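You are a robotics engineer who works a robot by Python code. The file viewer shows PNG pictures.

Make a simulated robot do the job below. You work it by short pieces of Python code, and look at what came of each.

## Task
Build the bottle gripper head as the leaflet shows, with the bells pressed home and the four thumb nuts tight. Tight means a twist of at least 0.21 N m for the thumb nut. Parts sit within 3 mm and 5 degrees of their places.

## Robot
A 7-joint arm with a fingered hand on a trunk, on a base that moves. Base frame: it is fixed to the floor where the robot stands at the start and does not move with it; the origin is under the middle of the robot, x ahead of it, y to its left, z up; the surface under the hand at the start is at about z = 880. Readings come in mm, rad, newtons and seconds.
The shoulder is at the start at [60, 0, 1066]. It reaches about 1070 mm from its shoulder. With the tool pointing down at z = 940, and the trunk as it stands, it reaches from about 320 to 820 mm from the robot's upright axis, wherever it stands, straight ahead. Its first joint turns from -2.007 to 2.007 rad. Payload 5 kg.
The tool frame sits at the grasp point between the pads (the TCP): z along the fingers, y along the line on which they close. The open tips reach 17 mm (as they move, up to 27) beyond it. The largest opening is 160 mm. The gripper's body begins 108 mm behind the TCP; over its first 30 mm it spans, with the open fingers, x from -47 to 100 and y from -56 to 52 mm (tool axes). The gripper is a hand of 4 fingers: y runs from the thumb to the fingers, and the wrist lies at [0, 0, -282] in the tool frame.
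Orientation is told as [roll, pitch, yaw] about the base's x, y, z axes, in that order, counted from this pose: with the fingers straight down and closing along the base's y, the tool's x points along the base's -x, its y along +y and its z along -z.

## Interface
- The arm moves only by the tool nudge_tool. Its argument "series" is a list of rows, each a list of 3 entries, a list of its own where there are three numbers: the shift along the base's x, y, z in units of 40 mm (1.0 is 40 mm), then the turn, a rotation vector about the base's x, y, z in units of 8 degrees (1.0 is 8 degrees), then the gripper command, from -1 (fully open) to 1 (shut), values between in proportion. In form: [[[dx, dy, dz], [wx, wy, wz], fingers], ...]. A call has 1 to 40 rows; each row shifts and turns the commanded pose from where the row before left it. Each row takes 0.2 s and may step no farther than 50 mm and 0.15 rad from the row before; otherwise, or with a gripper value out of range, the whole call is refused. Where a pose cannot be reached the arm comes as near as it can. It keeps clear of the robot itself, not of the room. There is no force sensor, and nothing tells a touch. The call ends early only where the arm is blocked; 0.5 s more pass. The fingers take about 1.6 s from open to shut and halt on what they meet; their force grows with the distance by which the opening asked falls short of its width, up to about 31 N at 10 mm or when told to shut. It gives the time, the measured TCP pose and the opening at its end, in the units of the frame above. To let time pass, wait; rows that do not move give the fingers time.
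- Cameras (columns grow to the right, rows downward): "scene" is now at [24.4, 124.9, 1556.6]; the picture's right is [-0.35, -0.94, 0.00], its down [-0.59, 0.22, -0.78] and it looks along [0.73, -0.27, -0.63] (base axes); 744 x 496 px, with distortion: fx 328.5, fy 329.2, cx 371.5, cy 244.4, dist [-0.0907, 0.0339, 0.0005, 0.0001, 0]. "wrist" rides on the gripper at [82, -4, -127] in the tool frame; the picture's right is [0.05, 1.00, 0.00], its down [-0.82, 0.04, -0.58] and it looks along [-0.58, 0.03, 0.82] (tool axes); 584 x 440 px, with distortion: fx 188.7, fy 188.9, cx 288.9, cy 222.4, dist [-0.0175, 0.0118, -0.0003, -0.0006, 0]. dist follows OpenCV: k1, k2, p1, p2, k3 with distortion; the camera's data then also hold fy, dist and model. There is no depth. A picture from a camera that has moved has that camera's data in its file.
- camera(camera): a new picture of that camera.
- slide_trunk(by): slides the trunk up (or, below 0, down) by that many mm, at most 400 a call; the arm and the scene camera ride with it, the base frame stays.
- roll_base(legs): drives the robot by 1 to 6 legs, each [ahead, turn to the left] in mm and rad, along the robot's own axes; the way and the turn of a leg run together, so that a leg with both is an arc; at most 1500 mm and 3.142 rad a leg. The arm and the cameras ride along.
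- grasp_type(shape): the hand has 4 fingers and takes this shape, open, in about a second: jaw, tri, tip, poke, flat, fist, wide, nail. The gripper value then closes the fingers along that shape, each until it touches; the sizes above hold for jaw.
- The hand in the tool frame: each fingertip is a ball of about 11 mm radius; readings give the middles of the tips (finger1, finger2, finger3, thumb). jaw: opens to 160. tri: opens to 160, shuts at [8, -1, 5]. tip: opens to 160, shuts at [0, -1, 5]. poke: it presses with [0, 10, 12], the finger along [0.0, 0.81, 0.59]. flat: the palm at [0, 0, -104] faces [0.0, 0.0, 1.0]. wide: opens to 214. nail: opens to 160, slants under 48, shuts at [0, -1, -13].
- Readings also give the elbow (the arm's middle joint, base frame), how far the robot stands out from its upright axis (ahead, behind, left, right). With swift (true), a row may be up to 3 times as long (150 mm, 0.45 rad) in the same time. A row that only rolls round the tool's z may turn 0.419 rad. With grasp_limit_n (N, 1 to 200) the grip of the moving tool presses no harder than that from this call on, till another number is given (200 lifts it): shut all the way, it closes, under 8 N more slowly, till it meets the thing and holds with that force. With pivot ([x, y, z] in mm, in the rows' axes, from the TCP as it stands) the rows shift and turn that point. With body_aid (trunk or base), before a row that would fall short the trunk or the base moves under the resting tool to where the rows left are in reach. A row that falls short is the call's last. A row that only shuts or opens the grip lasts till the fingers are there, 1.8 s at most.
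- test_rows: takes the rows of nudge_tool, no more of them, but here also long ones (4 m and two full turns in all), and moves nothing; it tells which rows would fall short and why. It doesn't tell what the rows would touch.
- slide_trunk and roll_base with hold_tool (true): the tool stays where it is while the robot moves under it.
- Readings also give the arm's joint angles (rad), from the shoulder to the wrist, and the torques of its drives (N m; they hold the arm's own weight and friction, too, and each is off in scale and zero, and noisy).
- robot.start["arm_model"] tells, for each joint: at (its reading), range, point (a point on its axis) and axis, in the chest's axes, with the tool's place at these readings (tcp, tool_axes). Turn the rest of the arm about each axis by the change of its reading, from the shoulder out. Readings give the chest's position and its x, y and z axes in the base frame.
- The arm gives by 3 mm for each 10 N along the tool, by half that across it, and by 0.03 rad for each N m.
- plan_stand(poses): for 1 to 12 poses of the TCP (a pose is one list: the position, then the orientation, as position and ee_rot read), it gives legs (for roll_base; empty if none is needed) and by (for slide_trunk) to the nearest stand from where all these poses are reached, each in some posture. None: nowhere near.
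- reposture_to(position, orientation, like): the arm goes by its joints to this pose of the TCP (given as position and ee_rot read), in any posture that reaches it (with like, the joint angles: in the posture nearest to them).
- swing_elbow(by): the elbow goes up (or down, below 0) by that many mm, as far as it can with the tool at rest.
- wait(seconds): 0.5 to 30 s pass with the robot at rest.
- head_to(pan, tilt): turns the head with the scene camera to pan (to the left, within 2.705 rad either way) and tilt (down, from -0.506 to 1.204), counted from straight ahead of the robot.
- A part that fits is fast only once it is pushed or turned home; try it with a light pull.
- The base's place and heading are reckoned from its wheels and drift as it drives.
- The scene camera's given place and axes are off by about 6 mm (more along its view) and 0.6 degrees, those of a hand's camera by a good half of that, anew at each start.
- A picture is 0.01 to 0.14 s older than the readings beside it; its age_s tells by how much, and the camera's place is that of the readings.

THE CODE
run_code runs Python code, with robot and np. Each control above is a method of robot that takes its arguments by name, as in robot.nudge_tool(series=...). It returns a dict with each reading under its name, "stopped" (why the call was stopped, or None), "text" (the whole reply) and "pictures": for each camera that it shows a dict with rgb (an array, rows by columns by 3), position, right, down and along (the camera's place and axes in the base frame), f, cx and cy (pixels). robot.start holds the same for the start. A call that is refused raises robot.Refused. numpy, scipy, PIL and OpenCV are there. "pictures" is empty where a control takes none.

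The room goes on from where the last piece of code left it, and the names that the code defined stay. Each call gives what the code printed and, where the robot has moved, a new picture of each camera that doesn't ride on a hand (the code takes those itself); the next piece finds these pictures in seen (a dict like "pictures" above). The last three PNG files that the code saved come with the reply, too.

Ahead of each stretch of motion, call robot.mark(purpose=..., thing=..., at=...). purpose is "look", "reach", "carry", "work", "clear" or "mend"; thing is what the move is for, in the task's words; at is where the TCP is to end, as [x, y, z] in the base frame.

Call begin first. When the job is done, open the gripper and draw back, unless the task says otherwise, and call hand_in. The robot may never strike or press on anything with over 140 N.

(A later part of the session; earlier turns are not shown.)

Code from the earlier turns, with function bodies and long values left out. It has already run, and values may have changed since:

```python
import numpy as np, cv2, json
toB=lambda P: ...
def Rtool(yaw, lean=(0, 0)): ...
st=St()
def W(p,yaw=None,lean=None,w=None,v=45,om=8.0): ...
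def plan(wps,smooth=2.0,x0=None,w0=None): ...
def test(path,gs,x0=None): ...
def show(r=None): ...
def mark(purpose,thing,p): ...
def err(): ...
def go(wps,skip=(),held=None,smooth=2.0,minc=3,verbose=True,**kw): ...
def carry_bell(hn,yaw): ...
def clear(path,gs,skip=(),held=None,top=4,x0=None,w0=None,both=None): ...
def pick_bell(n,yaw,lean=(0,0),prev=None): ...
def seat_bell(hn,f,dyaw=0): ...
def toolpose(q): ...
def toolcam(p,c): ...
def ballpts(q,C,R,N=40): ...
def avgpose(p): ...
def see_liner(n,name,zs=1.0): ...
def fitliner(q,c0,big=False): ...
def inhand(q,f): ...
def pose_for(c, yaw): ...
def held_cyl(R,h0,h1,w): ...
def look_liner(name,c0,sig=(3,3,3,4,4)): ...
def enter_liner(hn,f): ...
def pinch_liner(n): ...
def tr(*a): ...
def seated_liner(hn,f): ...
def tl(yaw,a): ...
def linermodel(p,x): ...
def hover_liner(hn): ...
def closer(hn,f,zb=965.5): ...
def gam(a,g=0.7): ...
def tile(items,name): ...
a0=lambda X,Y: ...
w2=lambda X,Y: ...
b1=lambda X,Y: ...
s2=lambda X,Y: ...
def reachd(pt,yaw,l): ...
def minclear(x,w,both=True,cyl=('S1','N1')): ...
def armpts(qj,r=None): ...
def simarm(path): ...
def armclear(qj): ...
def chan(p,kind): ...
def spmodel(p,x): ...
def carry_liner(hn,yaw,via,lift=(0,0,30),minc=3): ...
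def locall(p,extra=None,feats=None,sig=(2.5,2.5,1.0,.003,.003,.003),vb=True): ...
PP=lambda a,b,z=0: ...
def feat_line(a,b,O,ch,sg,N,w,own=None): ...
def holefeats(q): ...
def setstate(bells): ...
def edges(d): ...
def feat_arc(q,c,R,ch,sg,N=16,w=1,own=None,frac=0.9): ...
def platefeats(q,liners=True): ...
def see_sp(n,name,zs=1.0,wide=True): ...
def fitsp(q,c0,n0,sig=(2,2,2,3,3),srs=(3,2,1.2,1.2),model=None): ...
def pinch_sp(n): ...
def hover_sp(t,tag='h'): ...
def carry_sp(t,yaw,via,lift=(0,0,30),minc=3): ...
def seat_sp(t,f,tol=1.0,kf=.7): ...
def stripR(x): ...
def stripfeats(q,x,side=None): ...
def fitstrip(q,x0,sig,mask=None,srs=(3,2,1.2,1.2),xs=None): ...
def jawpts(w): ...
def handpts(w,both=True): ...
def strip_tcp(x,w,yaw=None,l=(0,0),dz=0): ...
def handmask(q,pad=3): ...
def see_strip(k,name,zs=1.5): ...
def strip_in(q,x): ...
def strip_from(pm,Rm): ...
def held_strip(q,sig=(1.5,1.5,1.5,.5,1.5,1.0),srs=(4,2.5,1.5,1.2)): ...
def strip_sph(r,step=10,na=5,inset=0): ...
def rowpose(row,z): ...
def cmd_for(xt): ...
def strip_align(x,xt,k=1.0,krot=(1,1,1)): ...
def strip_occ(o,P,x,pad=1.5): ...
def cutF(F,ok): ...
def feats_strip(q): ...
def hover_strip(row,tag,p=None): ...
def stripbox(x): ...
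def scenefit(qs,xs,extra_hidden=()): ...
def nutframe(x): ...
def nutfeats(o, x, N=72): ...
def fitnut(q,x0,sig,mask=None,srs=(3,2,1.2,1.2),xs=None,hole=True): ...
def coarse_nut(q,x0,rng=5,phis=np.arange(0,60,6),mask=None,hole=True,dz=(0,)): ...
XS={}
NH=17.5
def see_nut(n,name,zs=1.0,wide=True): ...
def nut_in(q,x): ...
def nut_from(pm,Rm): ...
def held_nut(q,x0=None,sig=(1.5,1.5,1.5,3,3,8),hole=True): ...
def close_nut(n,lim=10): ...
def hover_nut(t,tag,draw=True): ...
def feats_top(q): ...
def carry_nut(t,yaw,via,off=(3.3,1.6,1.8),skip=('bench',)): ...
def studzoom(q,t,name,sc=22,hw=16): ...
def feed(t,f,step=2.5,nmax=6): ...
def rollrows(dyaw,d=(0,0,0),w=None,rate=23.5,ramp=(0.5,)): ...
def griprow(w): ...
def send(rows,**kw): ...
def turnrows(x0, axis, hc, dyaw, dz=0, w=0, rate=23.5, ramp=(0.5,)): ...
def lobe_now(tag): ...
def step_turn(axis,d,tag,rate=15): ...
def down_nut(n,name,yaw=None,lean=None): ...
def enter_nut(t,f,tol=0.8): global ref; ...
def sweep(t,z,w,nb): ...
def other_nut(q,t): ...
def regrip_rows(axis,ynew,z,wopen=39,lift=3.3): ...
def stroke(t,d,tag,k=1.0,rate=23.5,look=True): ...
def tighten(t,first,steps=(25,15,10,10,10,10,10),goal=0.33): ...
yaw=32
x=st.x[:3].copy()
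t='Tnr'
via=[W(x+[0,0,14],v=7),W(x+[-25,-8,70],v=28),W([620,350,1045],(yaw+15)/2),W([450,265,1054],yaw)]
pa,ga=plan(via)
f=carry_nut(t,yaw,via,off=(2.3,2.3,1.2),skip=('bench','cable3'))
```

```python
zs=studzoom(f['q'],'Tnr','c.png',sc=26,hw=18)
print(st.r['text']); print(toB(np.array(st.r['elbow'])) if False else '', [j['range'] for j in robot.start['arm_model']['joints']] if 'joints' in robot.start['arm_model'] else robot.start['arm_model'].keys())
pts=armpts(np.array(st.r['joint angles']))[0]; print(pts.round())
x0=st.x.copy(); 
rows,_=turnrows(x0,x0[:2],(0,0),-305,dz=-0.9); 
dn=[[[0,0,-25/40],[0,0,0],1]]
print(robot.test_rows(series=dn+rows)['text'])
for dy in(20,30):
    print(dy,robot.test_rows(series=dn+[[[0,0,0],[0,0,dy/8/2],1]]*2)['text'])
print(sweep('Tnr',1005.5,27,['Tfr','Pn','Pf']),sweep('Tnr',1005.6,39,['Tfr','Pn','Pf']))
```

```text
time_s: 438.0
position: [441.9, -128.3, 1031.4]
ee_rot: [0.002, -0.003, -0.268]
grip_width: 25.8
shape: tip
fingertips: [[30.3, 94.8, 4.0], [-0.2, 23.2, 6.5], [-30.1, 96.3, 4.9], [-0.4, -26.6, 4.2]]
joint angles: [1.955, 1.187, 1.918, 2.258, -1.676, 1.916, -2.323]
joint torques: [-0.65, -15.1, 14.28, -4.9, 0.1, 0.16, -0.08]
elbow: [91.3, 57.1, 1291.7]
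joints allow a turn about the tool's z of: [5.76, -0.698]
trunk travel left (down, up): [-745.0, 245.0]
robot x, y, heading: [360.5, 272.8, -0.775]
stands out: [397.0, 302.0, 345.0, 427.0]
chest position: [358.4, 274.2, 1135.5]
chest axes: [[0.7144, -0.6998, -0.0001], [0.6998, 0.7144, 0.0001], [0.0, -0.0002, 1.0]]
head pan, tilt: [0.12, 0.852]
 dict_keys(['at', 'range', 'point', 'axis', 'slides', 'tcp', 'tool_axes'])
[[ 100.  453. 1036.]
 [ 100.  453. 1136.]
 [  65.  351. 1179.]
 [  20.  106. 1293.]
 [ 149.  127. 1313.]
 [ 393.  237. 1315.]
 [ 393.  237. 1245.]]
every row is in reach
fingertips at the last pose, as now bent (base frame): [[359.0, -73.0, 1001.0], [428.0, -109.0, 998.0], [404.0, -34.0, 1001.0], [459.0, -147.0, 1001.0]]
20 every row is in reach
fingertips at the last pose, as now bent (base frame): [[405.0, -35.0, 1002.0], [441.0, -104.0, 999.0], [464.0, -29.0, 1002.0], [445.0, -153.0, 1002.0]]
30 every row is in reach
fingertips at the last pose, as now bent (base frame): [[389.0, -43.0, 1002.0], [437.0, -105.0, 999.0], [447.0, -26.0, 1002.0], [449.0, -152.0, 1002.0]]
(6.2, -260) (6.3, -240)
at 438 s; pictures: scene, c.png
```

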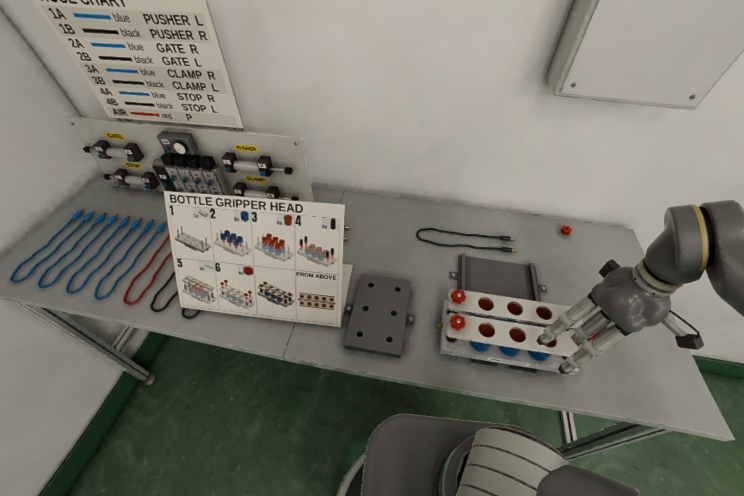

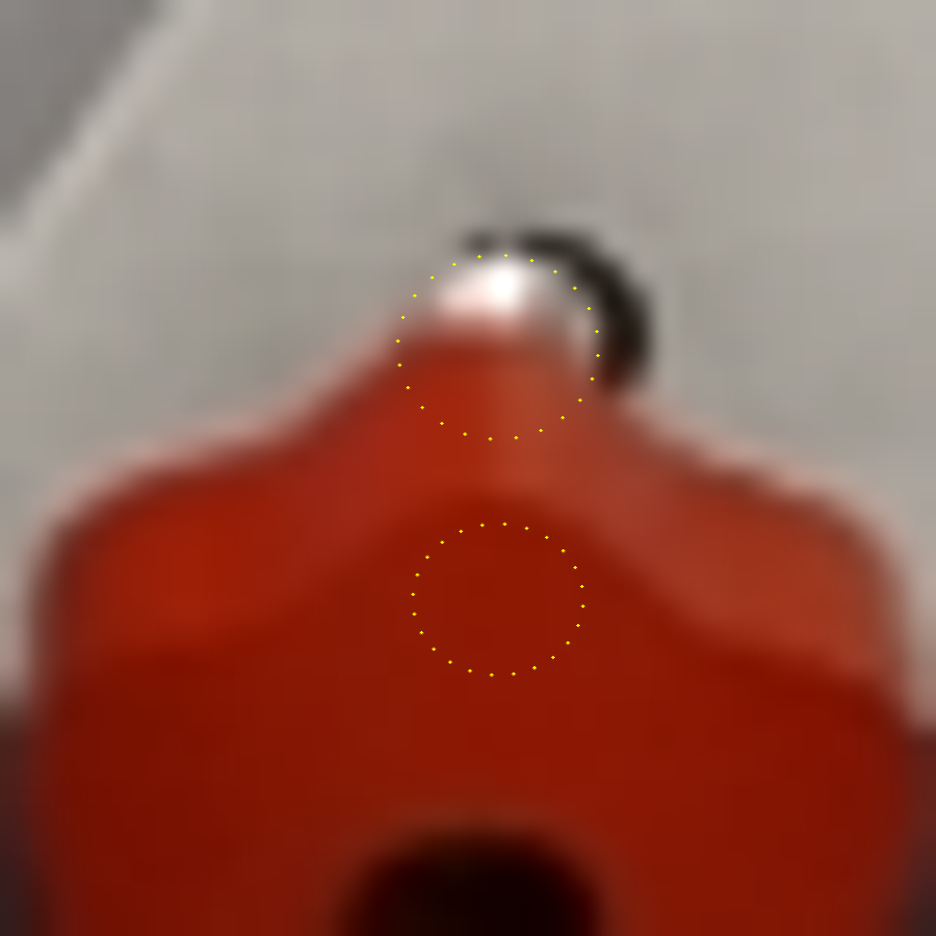

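```python
f=enter_nut('Tnr',f)
```

```text
loc [-0.32  0.29 -0.73] [ 1.58  0.33 -0.49] sd [0.2  0.31 0.39] 0.11 [25, 21, 10, 5, 9, 38, 36, 25]
  nut [ 392.52  240.46 1021.99   -0.14    1.14   32.12] sd [0.29 0.19 0.55 0.73 0.79] 0.1 [29, 24, 24, 20]
  in hand [0.58 0.79 5.  ] [-0.64  1.21] lobe 0.0
  miss [1.18 0.61 1.29] et [-0.93 -2.88 -0.95]
Traceback (most recent call last):
  File "code178", line 1, in <module>
    f=enter_nut('Tnr',f)
  File "code160", line 6, in enter_nut
    if np.hypot(*m[:2])>1.3: raise RuntimeError('not centred')
                             ^^^^^^^^^^^^^^^^^^^^^^^^^^^^^^^^^
RuntimeError: not centred
at 439 s; pictures: scene, a.png
```

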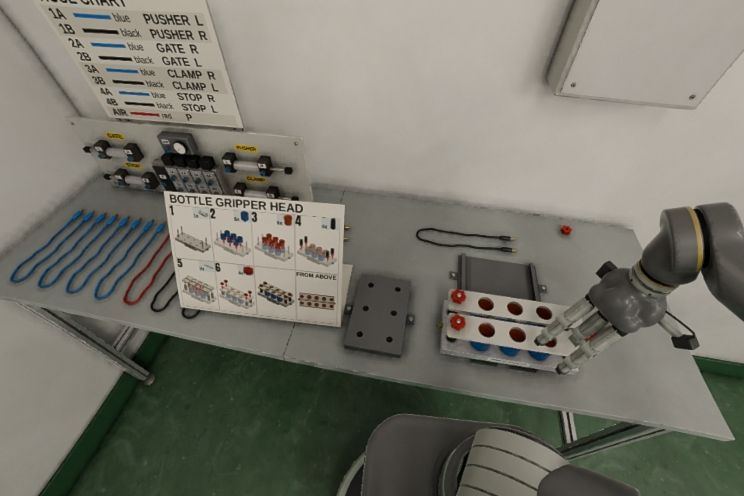

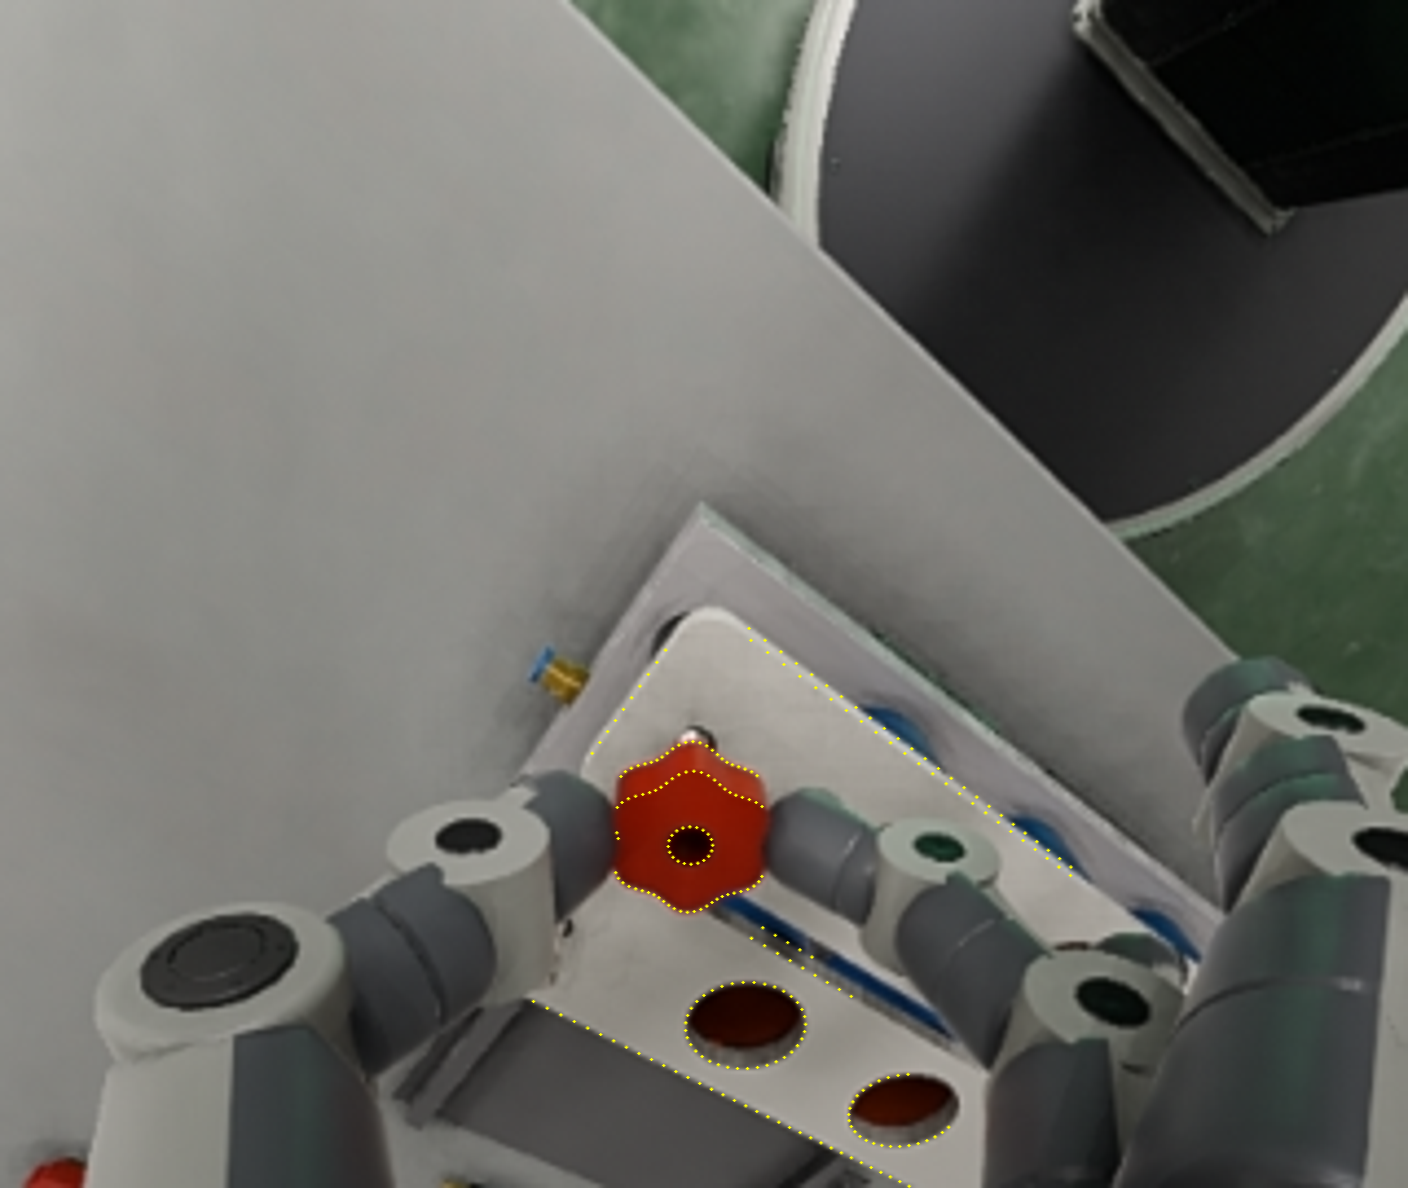

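```python
go([W(st.x[:3]+[-0.95,-0.5,0],v=4)],smooth=0.3,verbose=False,skip=('Tnr',)); f=hover_nut('Tnr','h3')
if np.hypot(*f['m'][:2])<0.9: f=enter_nut('Tnr',f,tol=0.9)
```

```text
loc [-0.3   0.38 -0.76] [ 1.94  0.58 -0.5 ] sd [0.2  0.32 0.4 ] 0.11 [24, 22, 10, 5, 10, 36, 36, 23]
  nut [ 391.03  240.28 1022.11    0.02    0.83   32.15] sd [0.28 0.19 0.55 0.74 0.79] 0.1 [29, 24, 24, 20]
  in hand [0.54 0.79 5.03] [-0.52  0.81] lobe -0.1
  miss [-0.35  0.51  1.41] et [-1.49 -2.58 -0.81]
 force [ 0.06  0.67 -0.42]
  loc [-1.16 -0.2   0.37] [ 1.77 -0.65 -0.51] sd [0.17 0.3  0.38] 0.1 [25, 15, 9, 9, 10, 15, 38, 36, 28]
  nut [ 390.76  239.96 1016.03   -3.58   -1.     32.83] sd [0.27 0.18 0.52 0.77 0.83] 0.1 [29, 24, 24, 20]
  in hand [0.8  0.67 4.94] [3.44 1.22] lobe -0.6
  miss [ 0.48  0.75 -4.64] et [-1.81 -2.35 -2.08]
t 441.7 meas [ 394.08  242.   1006.5 ] 32.13 [-0.08 -0.19] err [ 0.16  0.08 -1.53] w 27.0 tips [0.3, 23.1, 5.5] [-0.4, -26.6, 4.2] 
   q [1.944, 1.222, 1.868, 2.295, -1.716, 1.88, -2.279] tq [1.03, -14.71, 14.3, -3.78, 0.02, 0.48, 0.0] chest 1138.0
 force [-3.14 -1.38 -0.72]
  loc [ 0.28 -1.84 -0.01] [1.46 0.04 1.14] sd [0.17 0.27 0.36] 0.1 [22, 13, 8, 10, 13, 19, 33, 36, 22]
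  nut [ 392.19  240.2  1001.9    -0.36    0.06   31.97] sd [0.26 0.19 0.51 0.74 0.78] 0.09 [35, 24, 24, 17]
  in hand [0.36 0.56 4.41] [0.12 0.46] lobe 0.2
  miss [  0.93   0.68 -18.8 ] et [-1.13 -2.02 -1.72]
at 442 s; pictures: scene, a.png
```

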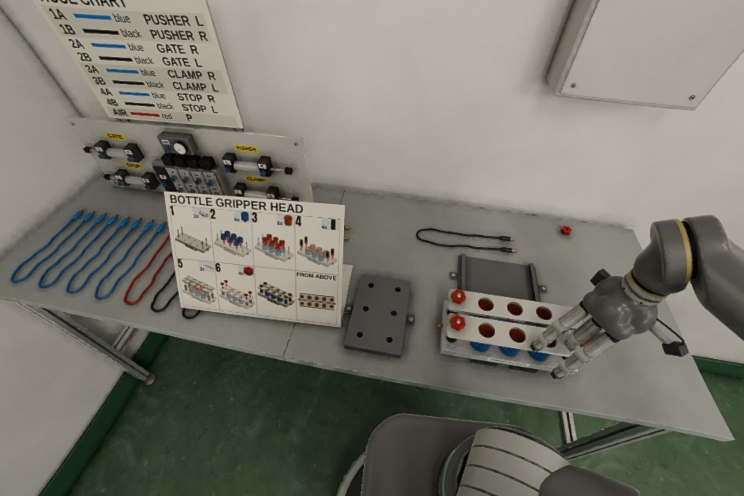

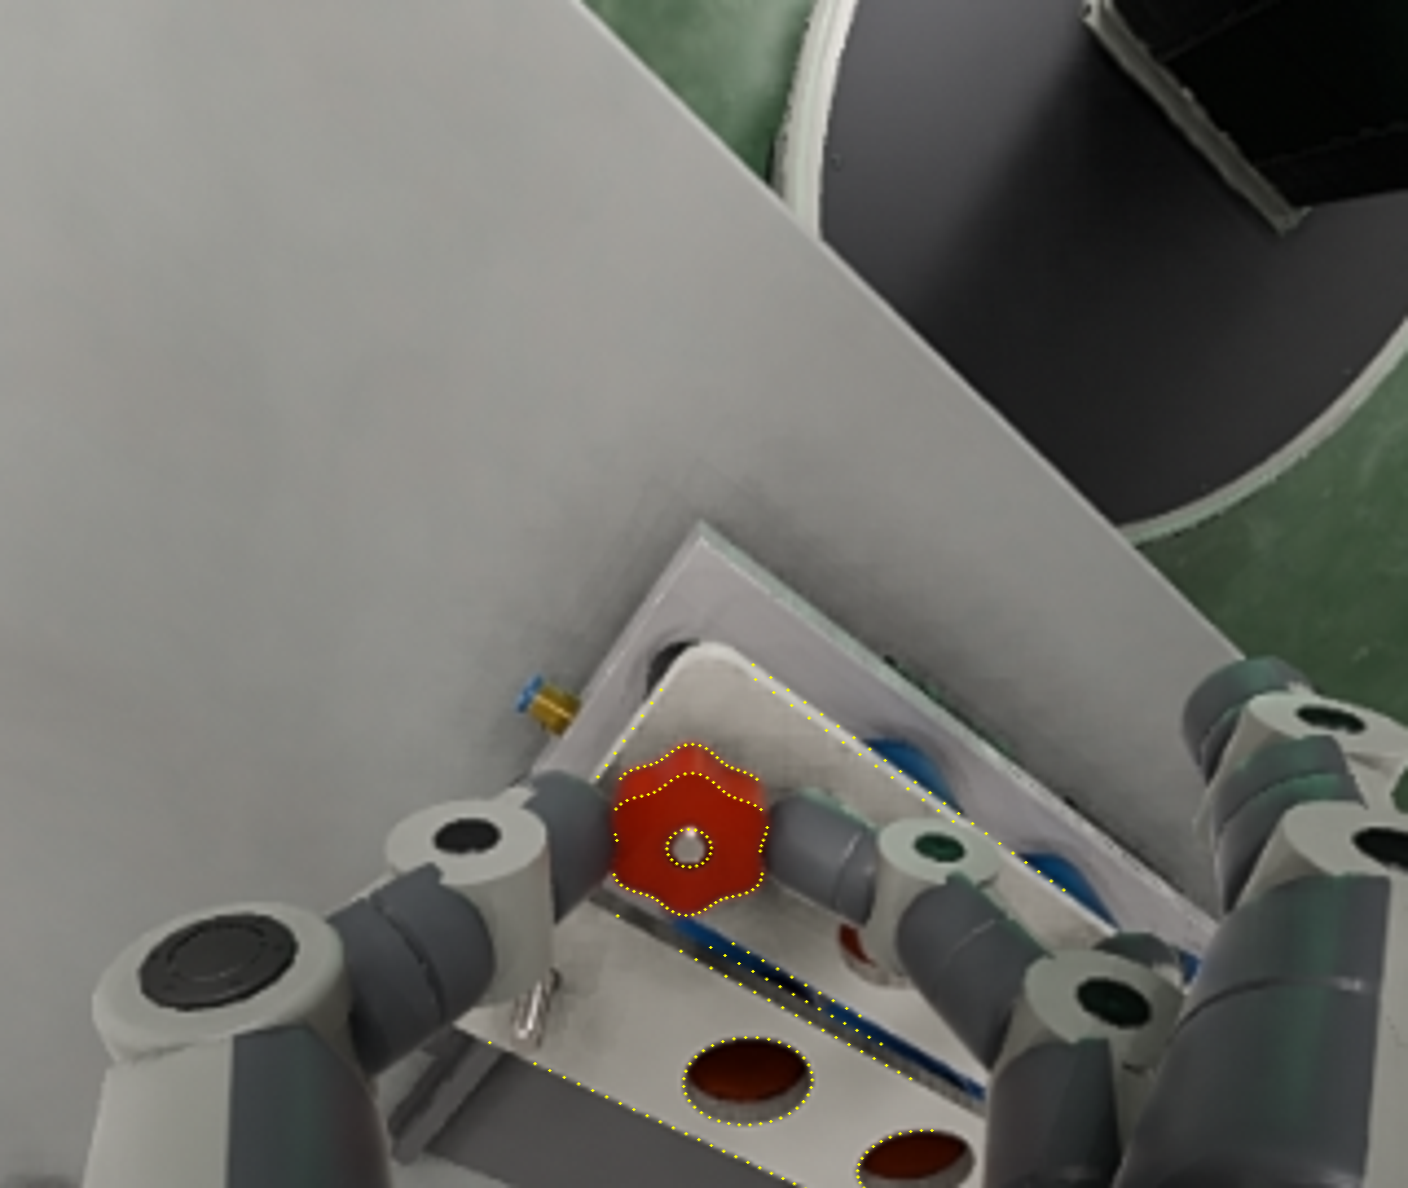

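```python
print(st.x)
NAX=st.x[:2]+[-0.5,0.0]
mark("work","thumb nut",st.x[:3]+[0,0,-2.5])
rows,_=turnrows(st.x,NAX,st.hc*.5,-305,dz=-0.9); r=send(rows); show(); f=hover_nut('Tnr','s1'); print(r['elbow'])
```

```text
[ 393.92  241.93 1008.03   32.      0.      0.  ]
t 445.1 meas [ 392.78  240.88 1006.5 ] -273.04 [-0.18 -0.16] err [-0.92 -1.21 -0.63] w 25.5 tips [0.3, 23.1, 5.5] [-0.4, -26.6, 4.2] 
   q [1.749, 1.648, 2.094, 2.276, -2.416, 2.695, 2.679] tq [0.78, -17.15, 14.61, -2.86, -0.9, -0.23, -0.04] chest 1118.5
  loc [-0.15 -0.38  0.11] [0.39 1.15 2.38] sd [0.12 0.16 0.24] 0.11 [37, 10, 37, 36, 36, 33, 24, 35, 10, 17, 10, 36, 35]
  nut [ 391.3   239.61 1001.66   -0.45    0.22   31.45] sd [0.1  0.33 0.53 0.96 0.75] 0.1 [33, 23, 24, 12]
  in hand [0.2  1.02 4.43] [-0.38  0.5 ] lobe -4.3
  miss [  0.06   0.03 -19.04] et [-1.37 -2.35 -1.03]
[103.7, -20.5, 1108.9]
at 445 s; pictures: scene, a.png
```

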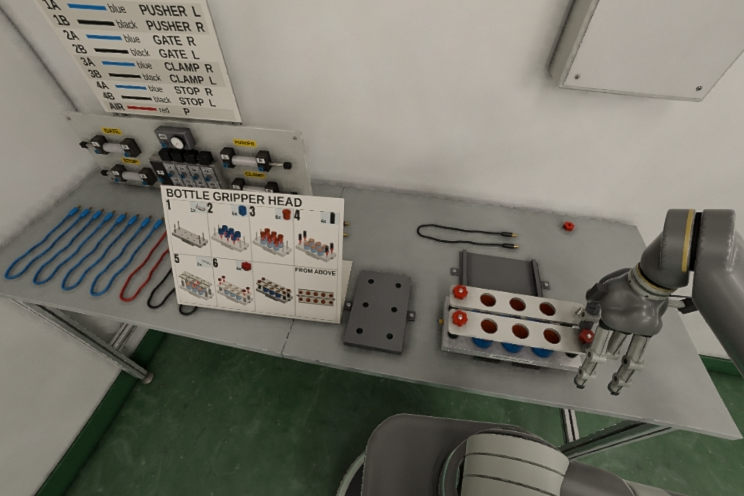

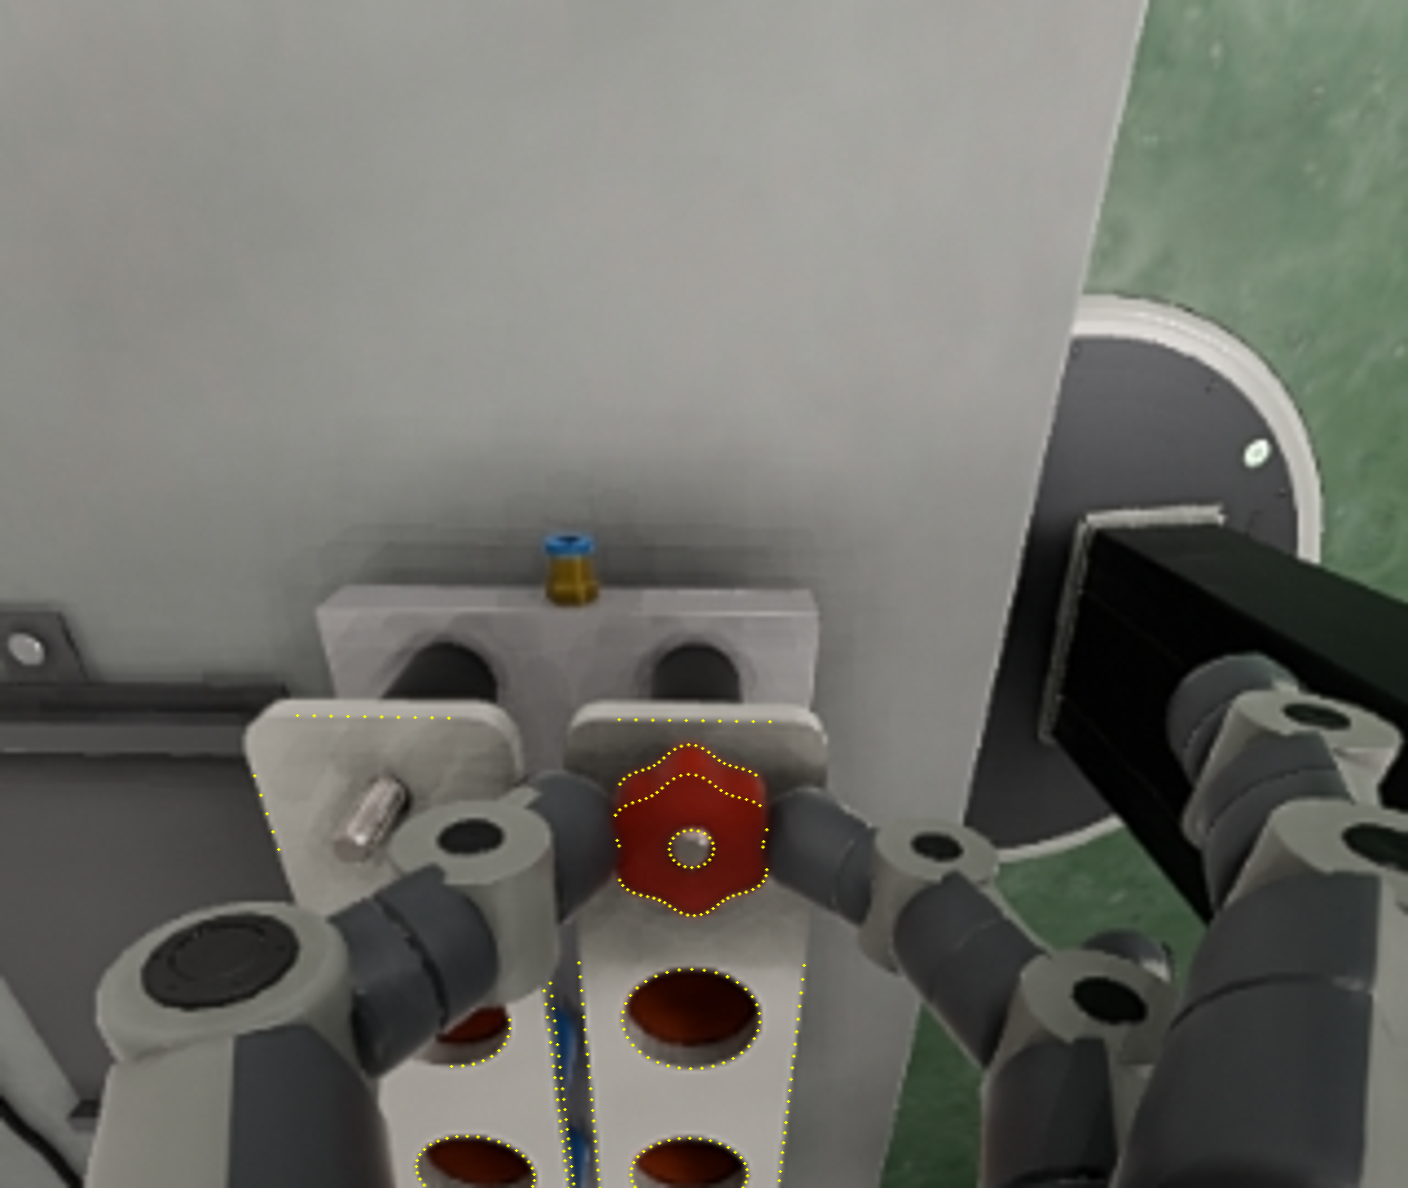

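```python
zs=studzoom(f['q'],'Tfr','c.png',sc=24,hw=20)
print(robot.start['arm_model']['range']); print(armpts(np.array(st.r['joint angles']))[0].round())
NAX=np.array([391.38+1.5,239.55+2.4]); 
rows,x1=regrip_rows(NAX,31.5,1005.6); print(len(rows),robot.test_rows(series=rows)['text'])
r2,_=turnrows(x1,NAX,(0,0),-305); print(robot.test_rows(series=rows+r2)['text'])
```

```text
[[-1.95477, 1.95477], [-0.31416, 2.70526], [-2.56563, 2.56563], [0.03491, 2.56563], [-2.86234, 2.86234], [-2.86234, 2.86234], [-3.00197, 3.00197]]
[[ 101.  454. 1019.]
 [ 101.  454. 1119.]
 [  87.  339. 1110.]
 [  87.   65. 1109.]
 [ 197.   99. 1173.]
 [ 393.  240. 1288.]
 [ 393.  241. 1218.]]
16 every row is in reach
fingertips at the last pose, as now bent (base frame): [[439.0, -26.0, 999.0], [448.0, -103.0, 998.0], [496.0, -42.0, 999.0], [435.0, -151.0, 1000.0]]
every row is in reach
fingertips at the last pose, as now bent (base frame): [[358.0, -71.0, 999.0], [427.0, -108.0, 998.0], [405.0, -33.0, 999.0], [458.0, -146.0, 1000.0]]
at 445 s; pictures: scene, c.png
```

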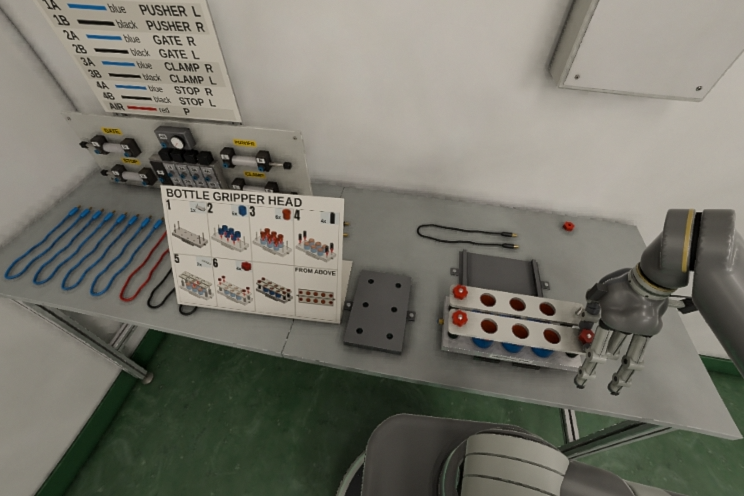

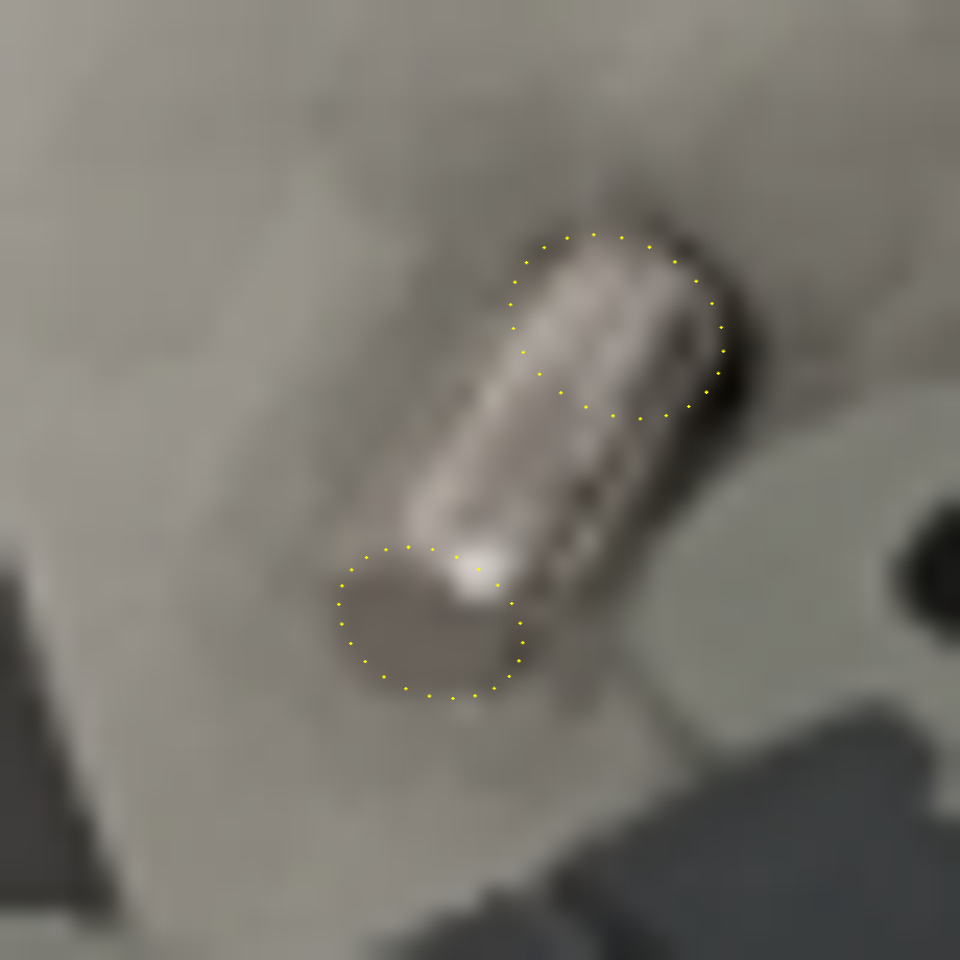

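```python
send(rows,grasp_limit_n=12); show(); f=hover_nut('Tnr','r1'); print(st.r['elbow'])
```

```text
t 450.8 meas [ 392.56  241.09 1004.3 ] 31.67 [ 0.28 -0.23] err [-0.32 -0.86 -1.3 ] w 26.3 tips [0.3, 23.1, 5.5] [-0.4, -26.6, 4.2] 
   q [1.95, 1.201, 1.902, 2.274, -1.693, 1.909, -2.299] tq [-0.36, -14.78, 15.16, -4.78, 0.22, 0.13, -0.08] chest 1116.2
  loc [-0.79 -0.3  -0.52] [2.18 0.49 0.64] sd [0.18 0.29 0.37] 0.1 [14, 10, 7, 12, 13, 23, 35, 36, 22]
  nut [ 392.3   240.   1000.73   -0.48   -1.33   32.62] sd [0.3  0.21 0.54 0.96 1.34] 0.08 [32, 9, 24, 15]
  in hand [-1.28  0.35  3.23] [ 1.12 -0.58] lobe -1.0
  miss [  1.07   0.9  -19.97] et [-1.47 -2.93 -1.65]
[91.5, 57.6, 1267.4]
at 451 s; pictures: scene, a.png
```

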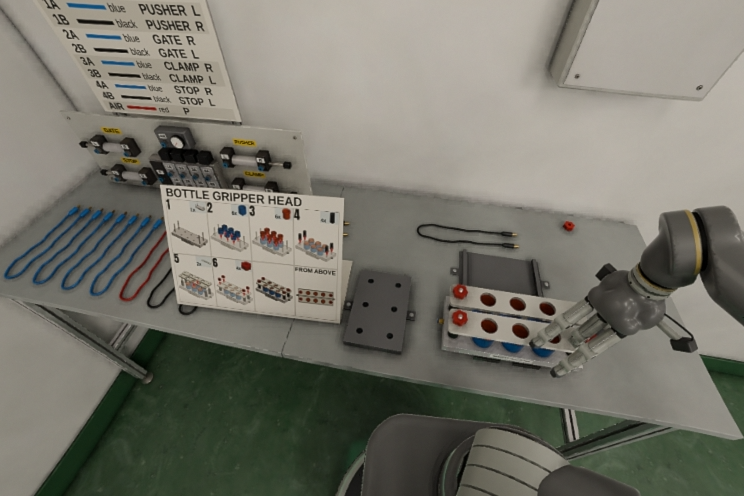

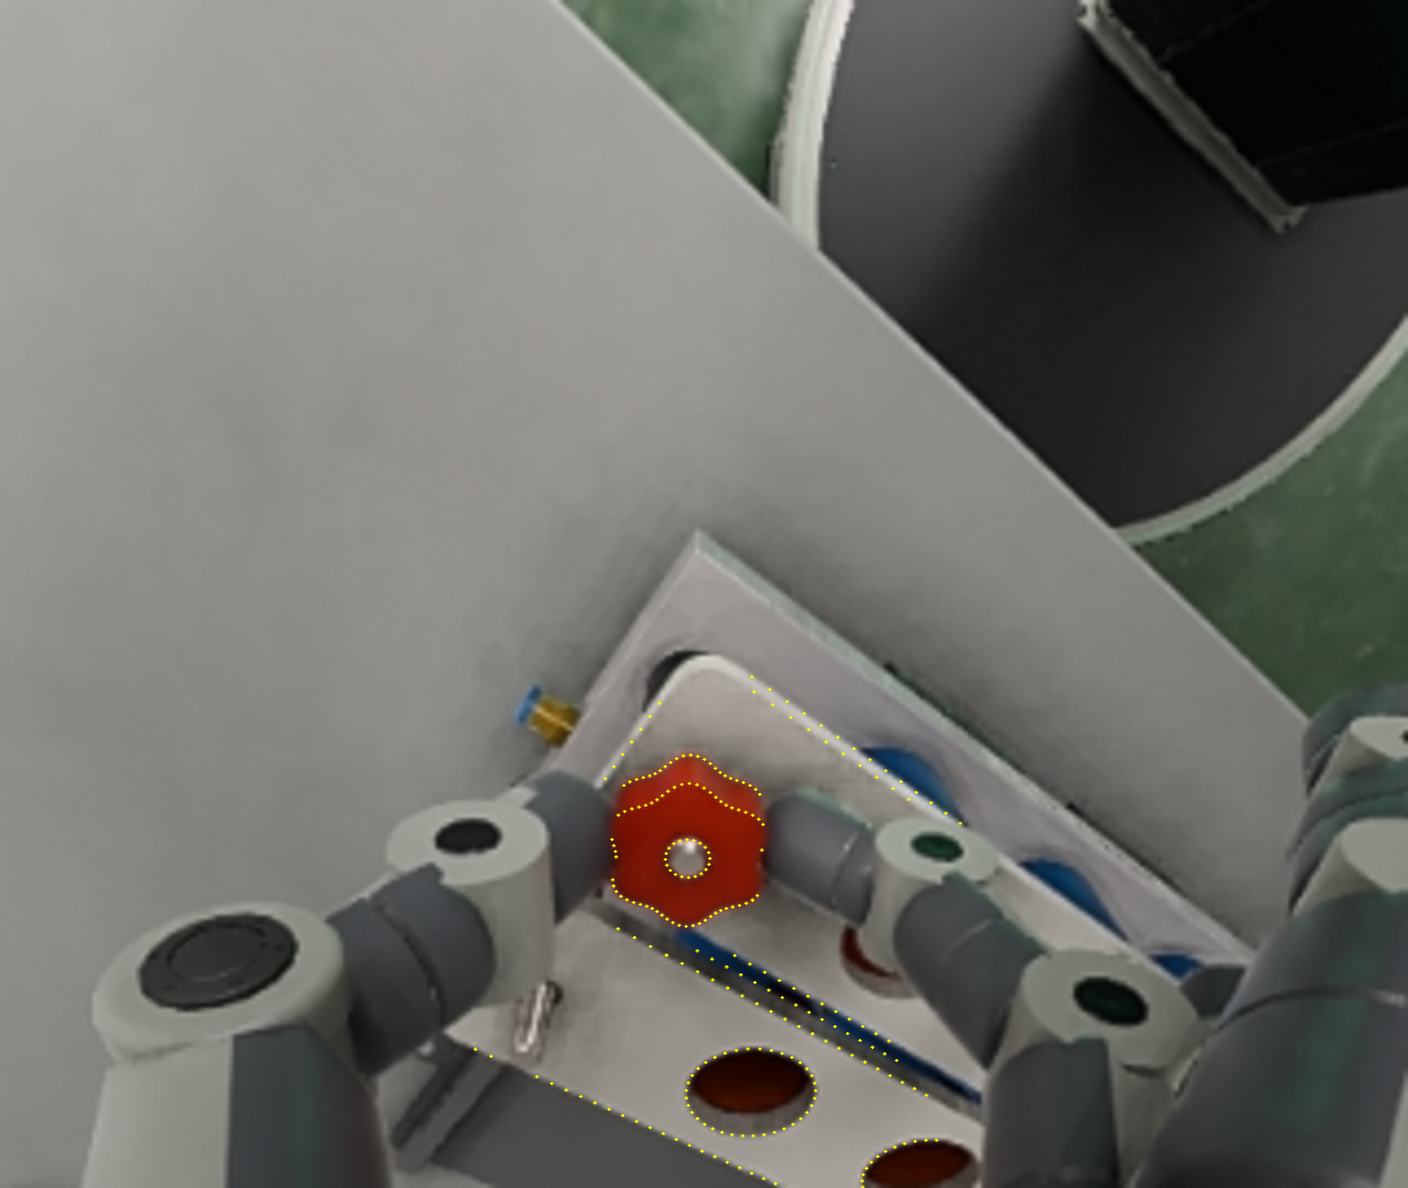

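```python
f=stroke('Tnr',305,'s2',0.8)
NAX=NAX+[0.9,0.6]
ynew=32+((f['x'][5]-32+30)%60-30); print('ynew',ynew)
rows,x1=regrip_rows(NAX,ynew,1005.8); tt=robot.test_rows(series=rows)['text']; print(tt)
if tt.startswith('every') and abs(ynew-32)<12 and np.hypot(*st.hc[:2])<3:
    send(rows,grasp_limit_n=12); show(); f=hover_nut('Tnr','r2'); print(st.r['elbow'])
```

```text
t 454.2 meas [ 392.47  239.95 1002.9 ] -273.62 [-0.23  0.07] err [-1.35 -1.73 -2.7 ] w 25.9 tips [0.3, 23.1, 5.5] [-0.4, -26.6, 4.2] 
   q [1.745, 1.651, 2.103, 2.276, -2.442, 2.723, 2.667] tq [-1.9, -18.12, 14.85, -2.28, 0.6, 0.44, 0.02] chest 1113.1
  loc [-0.13 -0.75  0.8 ] [-0.12  2.15  3.28] sd [0.12 0.16 0.24] 0.1 [36, 10, 37, 36, 36, 25, 25, 34, 10, 17, 14, 36, 25]
  nut [ 391.14  239.7  1000.41   -1.25   -0.35   33.3 ] sd [0.12 0.34 0.54 1.02 0.78] 0.1 [33, 21, 24, 6]
  in hand [-1.08  0.94  3.44] [0.42 1.08] lobe -6.8
  miss [  0.15   0.3  -20.29] et [-1.82 -3.11 -1.74]
ynew 33.30471094079248
every row is in reach
fingertips at the last pose, as now bent (base frame): [[437.0, -23.0, 1001.0], [448.0, -103.0, 999.0], [495.0, -40.0, 1001.0], [436.0, -151.0, 1001.0]]
t 460.1 meas [ 391.33  243.3  1005.2 ] 33.27 [ 0.3  -0.15] err [-2.45  0.75 -0.6 ] w 26.5 tips [-0.4, 21.7, 5.3] [0.0, -27.1, 5.2] 
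   q [1.941, 1.215, 1.906, 2.276, -1.705, 1.925, -2.323] tq [0.11, -14.84, 15.13, -4.77, 0.06, 0.29, -0.03] chest 1118.2
  loc [ 0.07 -0.53 -0.05] [ 3.37 -0.57 -1.21] sd [0.18 0.29 0.38] 0.1 [12, 9, 7, 13, 17, 25, 36, 36, 29]
  nut [392.28 240.14 999.63   0.29  -0.53  34.1 ] sd [0.27 0.19 0.52 0.76 0.87] 0.09 [34, 24, 24, 12]
  in hand [ 0.28 -1.09  4.61] [ 0.02 -0.28] lobe -0.7
  miss [  0.81   0.79 -21.07] et [-1.86 -1.37 -1.55]
[89.2, 52.7, 1264.2]
at 460 s; pictures: scene, a.png
```

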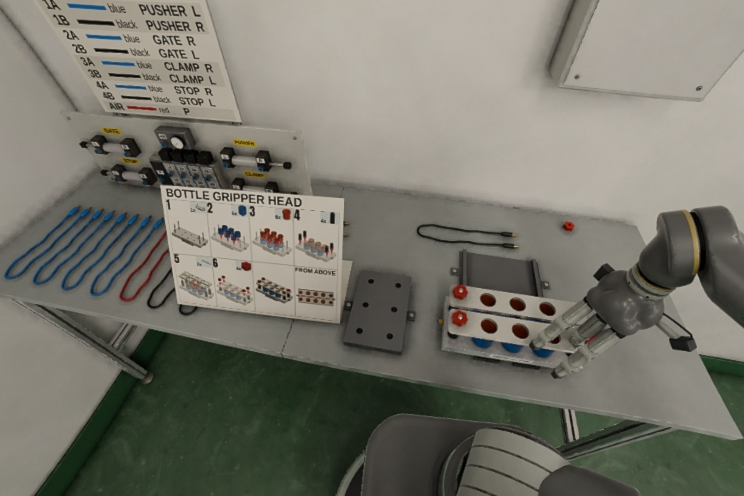

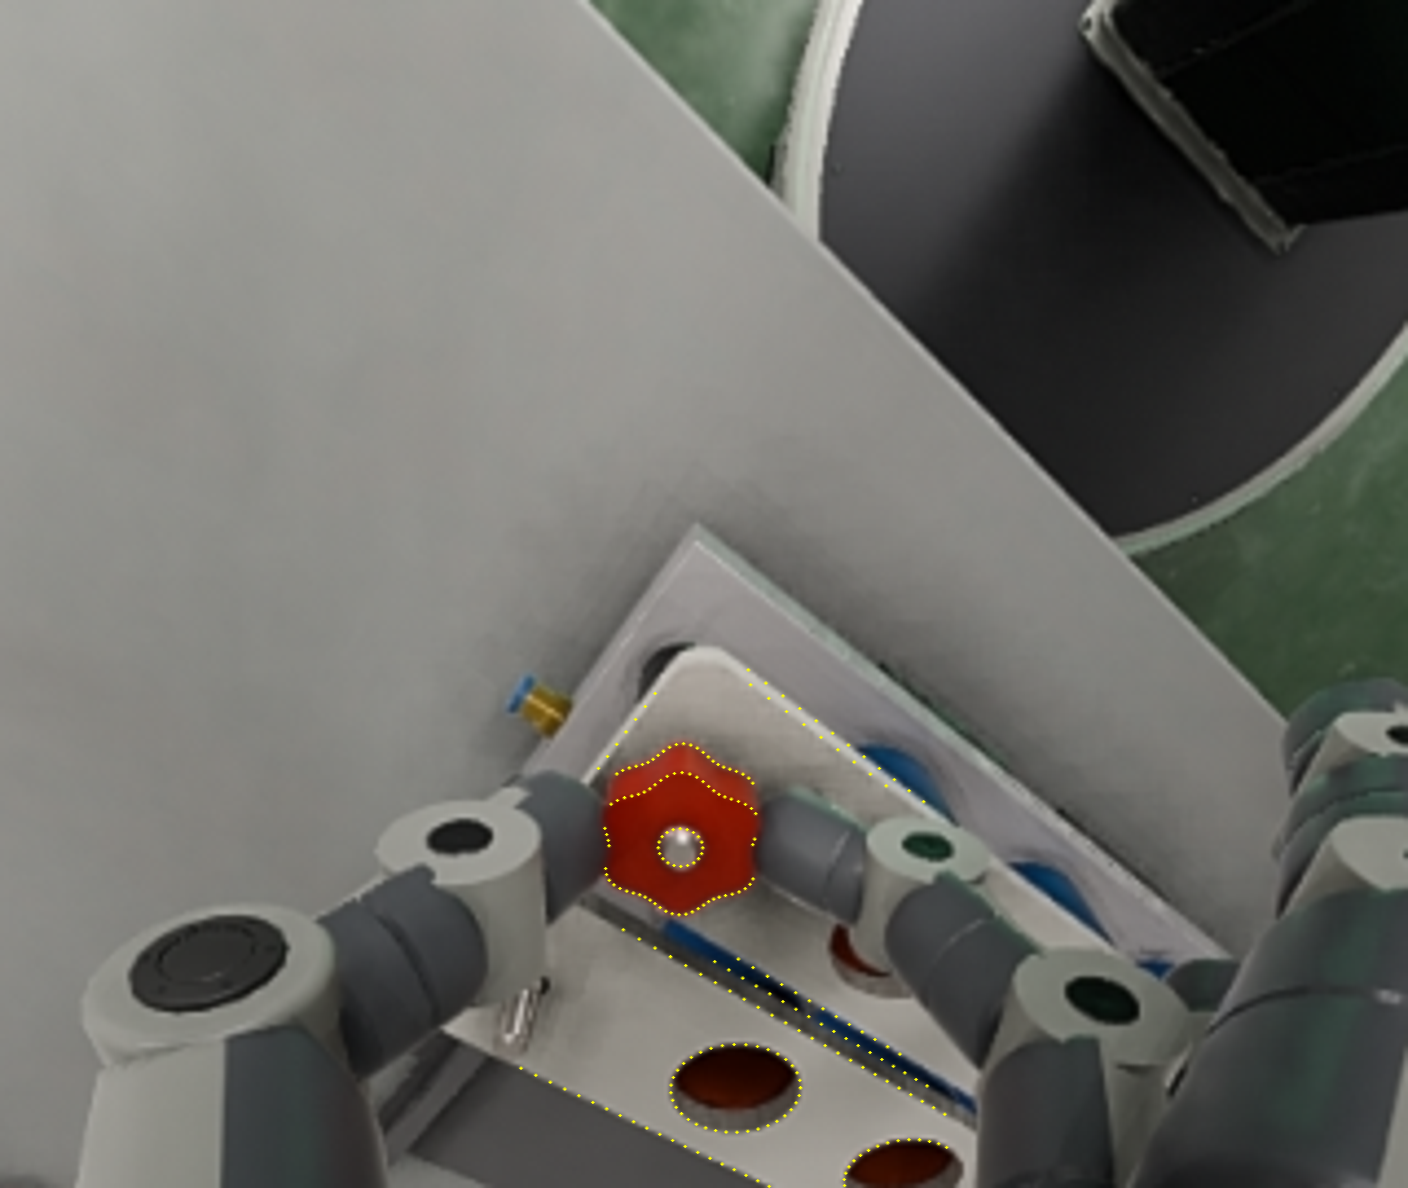

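```python
f=stroke('Tnr',305,'s3',0.8)
NAX=NAX+[0,-0.5]
ynew=-26+((f['x'][5]+26+30)%60-30); print('ynew',ynew,'tq7',st.r['joint torques'][6])
rows,x1=regrip_rows(NAX,ynew,1005.8); tt=robot.test_rows(series=rows)['text']; print(tt)
if tt.startswith('every') and abs(ynew+26)<12 and np.hypot(*st.hc[:2])<3:
    send(rows,grasp_limit_n=22); show(); f=hover_nut('Tnr','r3'); print(st.r['elbow'])
```

```text
t 464.2 meas [ 391.65  242.46 1004.7 ] -271.27 [-0.17 -0.11] err [-1.56  0.52 -1.1 ] w 25.8 tips [0.1, 22.7, 5.5] [0.5, -27.5, 4.4] 
   q [1.745, 1.651, 2.101, 2.278, -2.438, 2.721, 2.63] tq [-0.04, -17.72, 16.57, -2.98, -0.37, -0.1, -0.02] chest 1116.5
  loc [ 0.3  -1.63  0.4 ] [0.38 2.38 3.67] sd [0.12 0.16 0.23] 0.1 [37, 10, 37, 36, 36, 29, 31, 34, 10, 8, 7, 36, 33]
  nut [391.52 239.57 999.53   0.53  -0.46  33.69] sd [0.13 0.34 0.57 1.07 0.77] 0.09 [28, 23, 24, 9]
  in hand [ 0.37 -0.35  5.28] [ 0.38 -0.41] lobe -4.8
  miss [ -0.02   0.21 -21.17] et [-2.02 -2.01 -0.99]
ynew -26.306319433001562 tq7 -0.02
every row is in reach
fingertips at the last pose, as now bent (base frame): [[524.0, -71.0, 1001.0], [463.0, -120.0, 999.0], [541.0, -128.0, 1000.0], [416.0, -134.0, 1001.0]]
t 469.3 meas [ 391.63  239.77 1005.6 ] -26.26 [ 0.31 -0.15] err [-2.15 -2.28 -0.2 ] w 25.8 tips [0.1, 23.1, 5.4] [-0.5, -24.4, 3.5] 
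   q [1.932, 1.246, 1.918, 2.272, -1.745, 1.97, -1.299] tq [0.4, -14.83, 15.85, -4.71, -0.25, -0.03, -0.06] chest 1117.5
  loc [-1.26 -1.92  0.29] [ 1.99 -5.67  2.88] sd [0.11 0.09 0.18] 0.2 [46, 42, 24, 36, 31, 31, 24, 21, 10, 16, 26]
  nut [391.87 238.8  998.79  -3.49  -0.99  35.05] sd [0.36 0.2  0.59 1.23 1.28] 0.15 [30, 10, 23, 16]
  in hand [-1.11  0.72  6.22] [ 2.76 -2.17] lobe -1.1
  miss [  1.56  -0.41 -21.87] et [-3.23 -3.43 -0.79]
[88.8, 46.3, 1251.3]
at 469 s; pictures: scene, a.png
```

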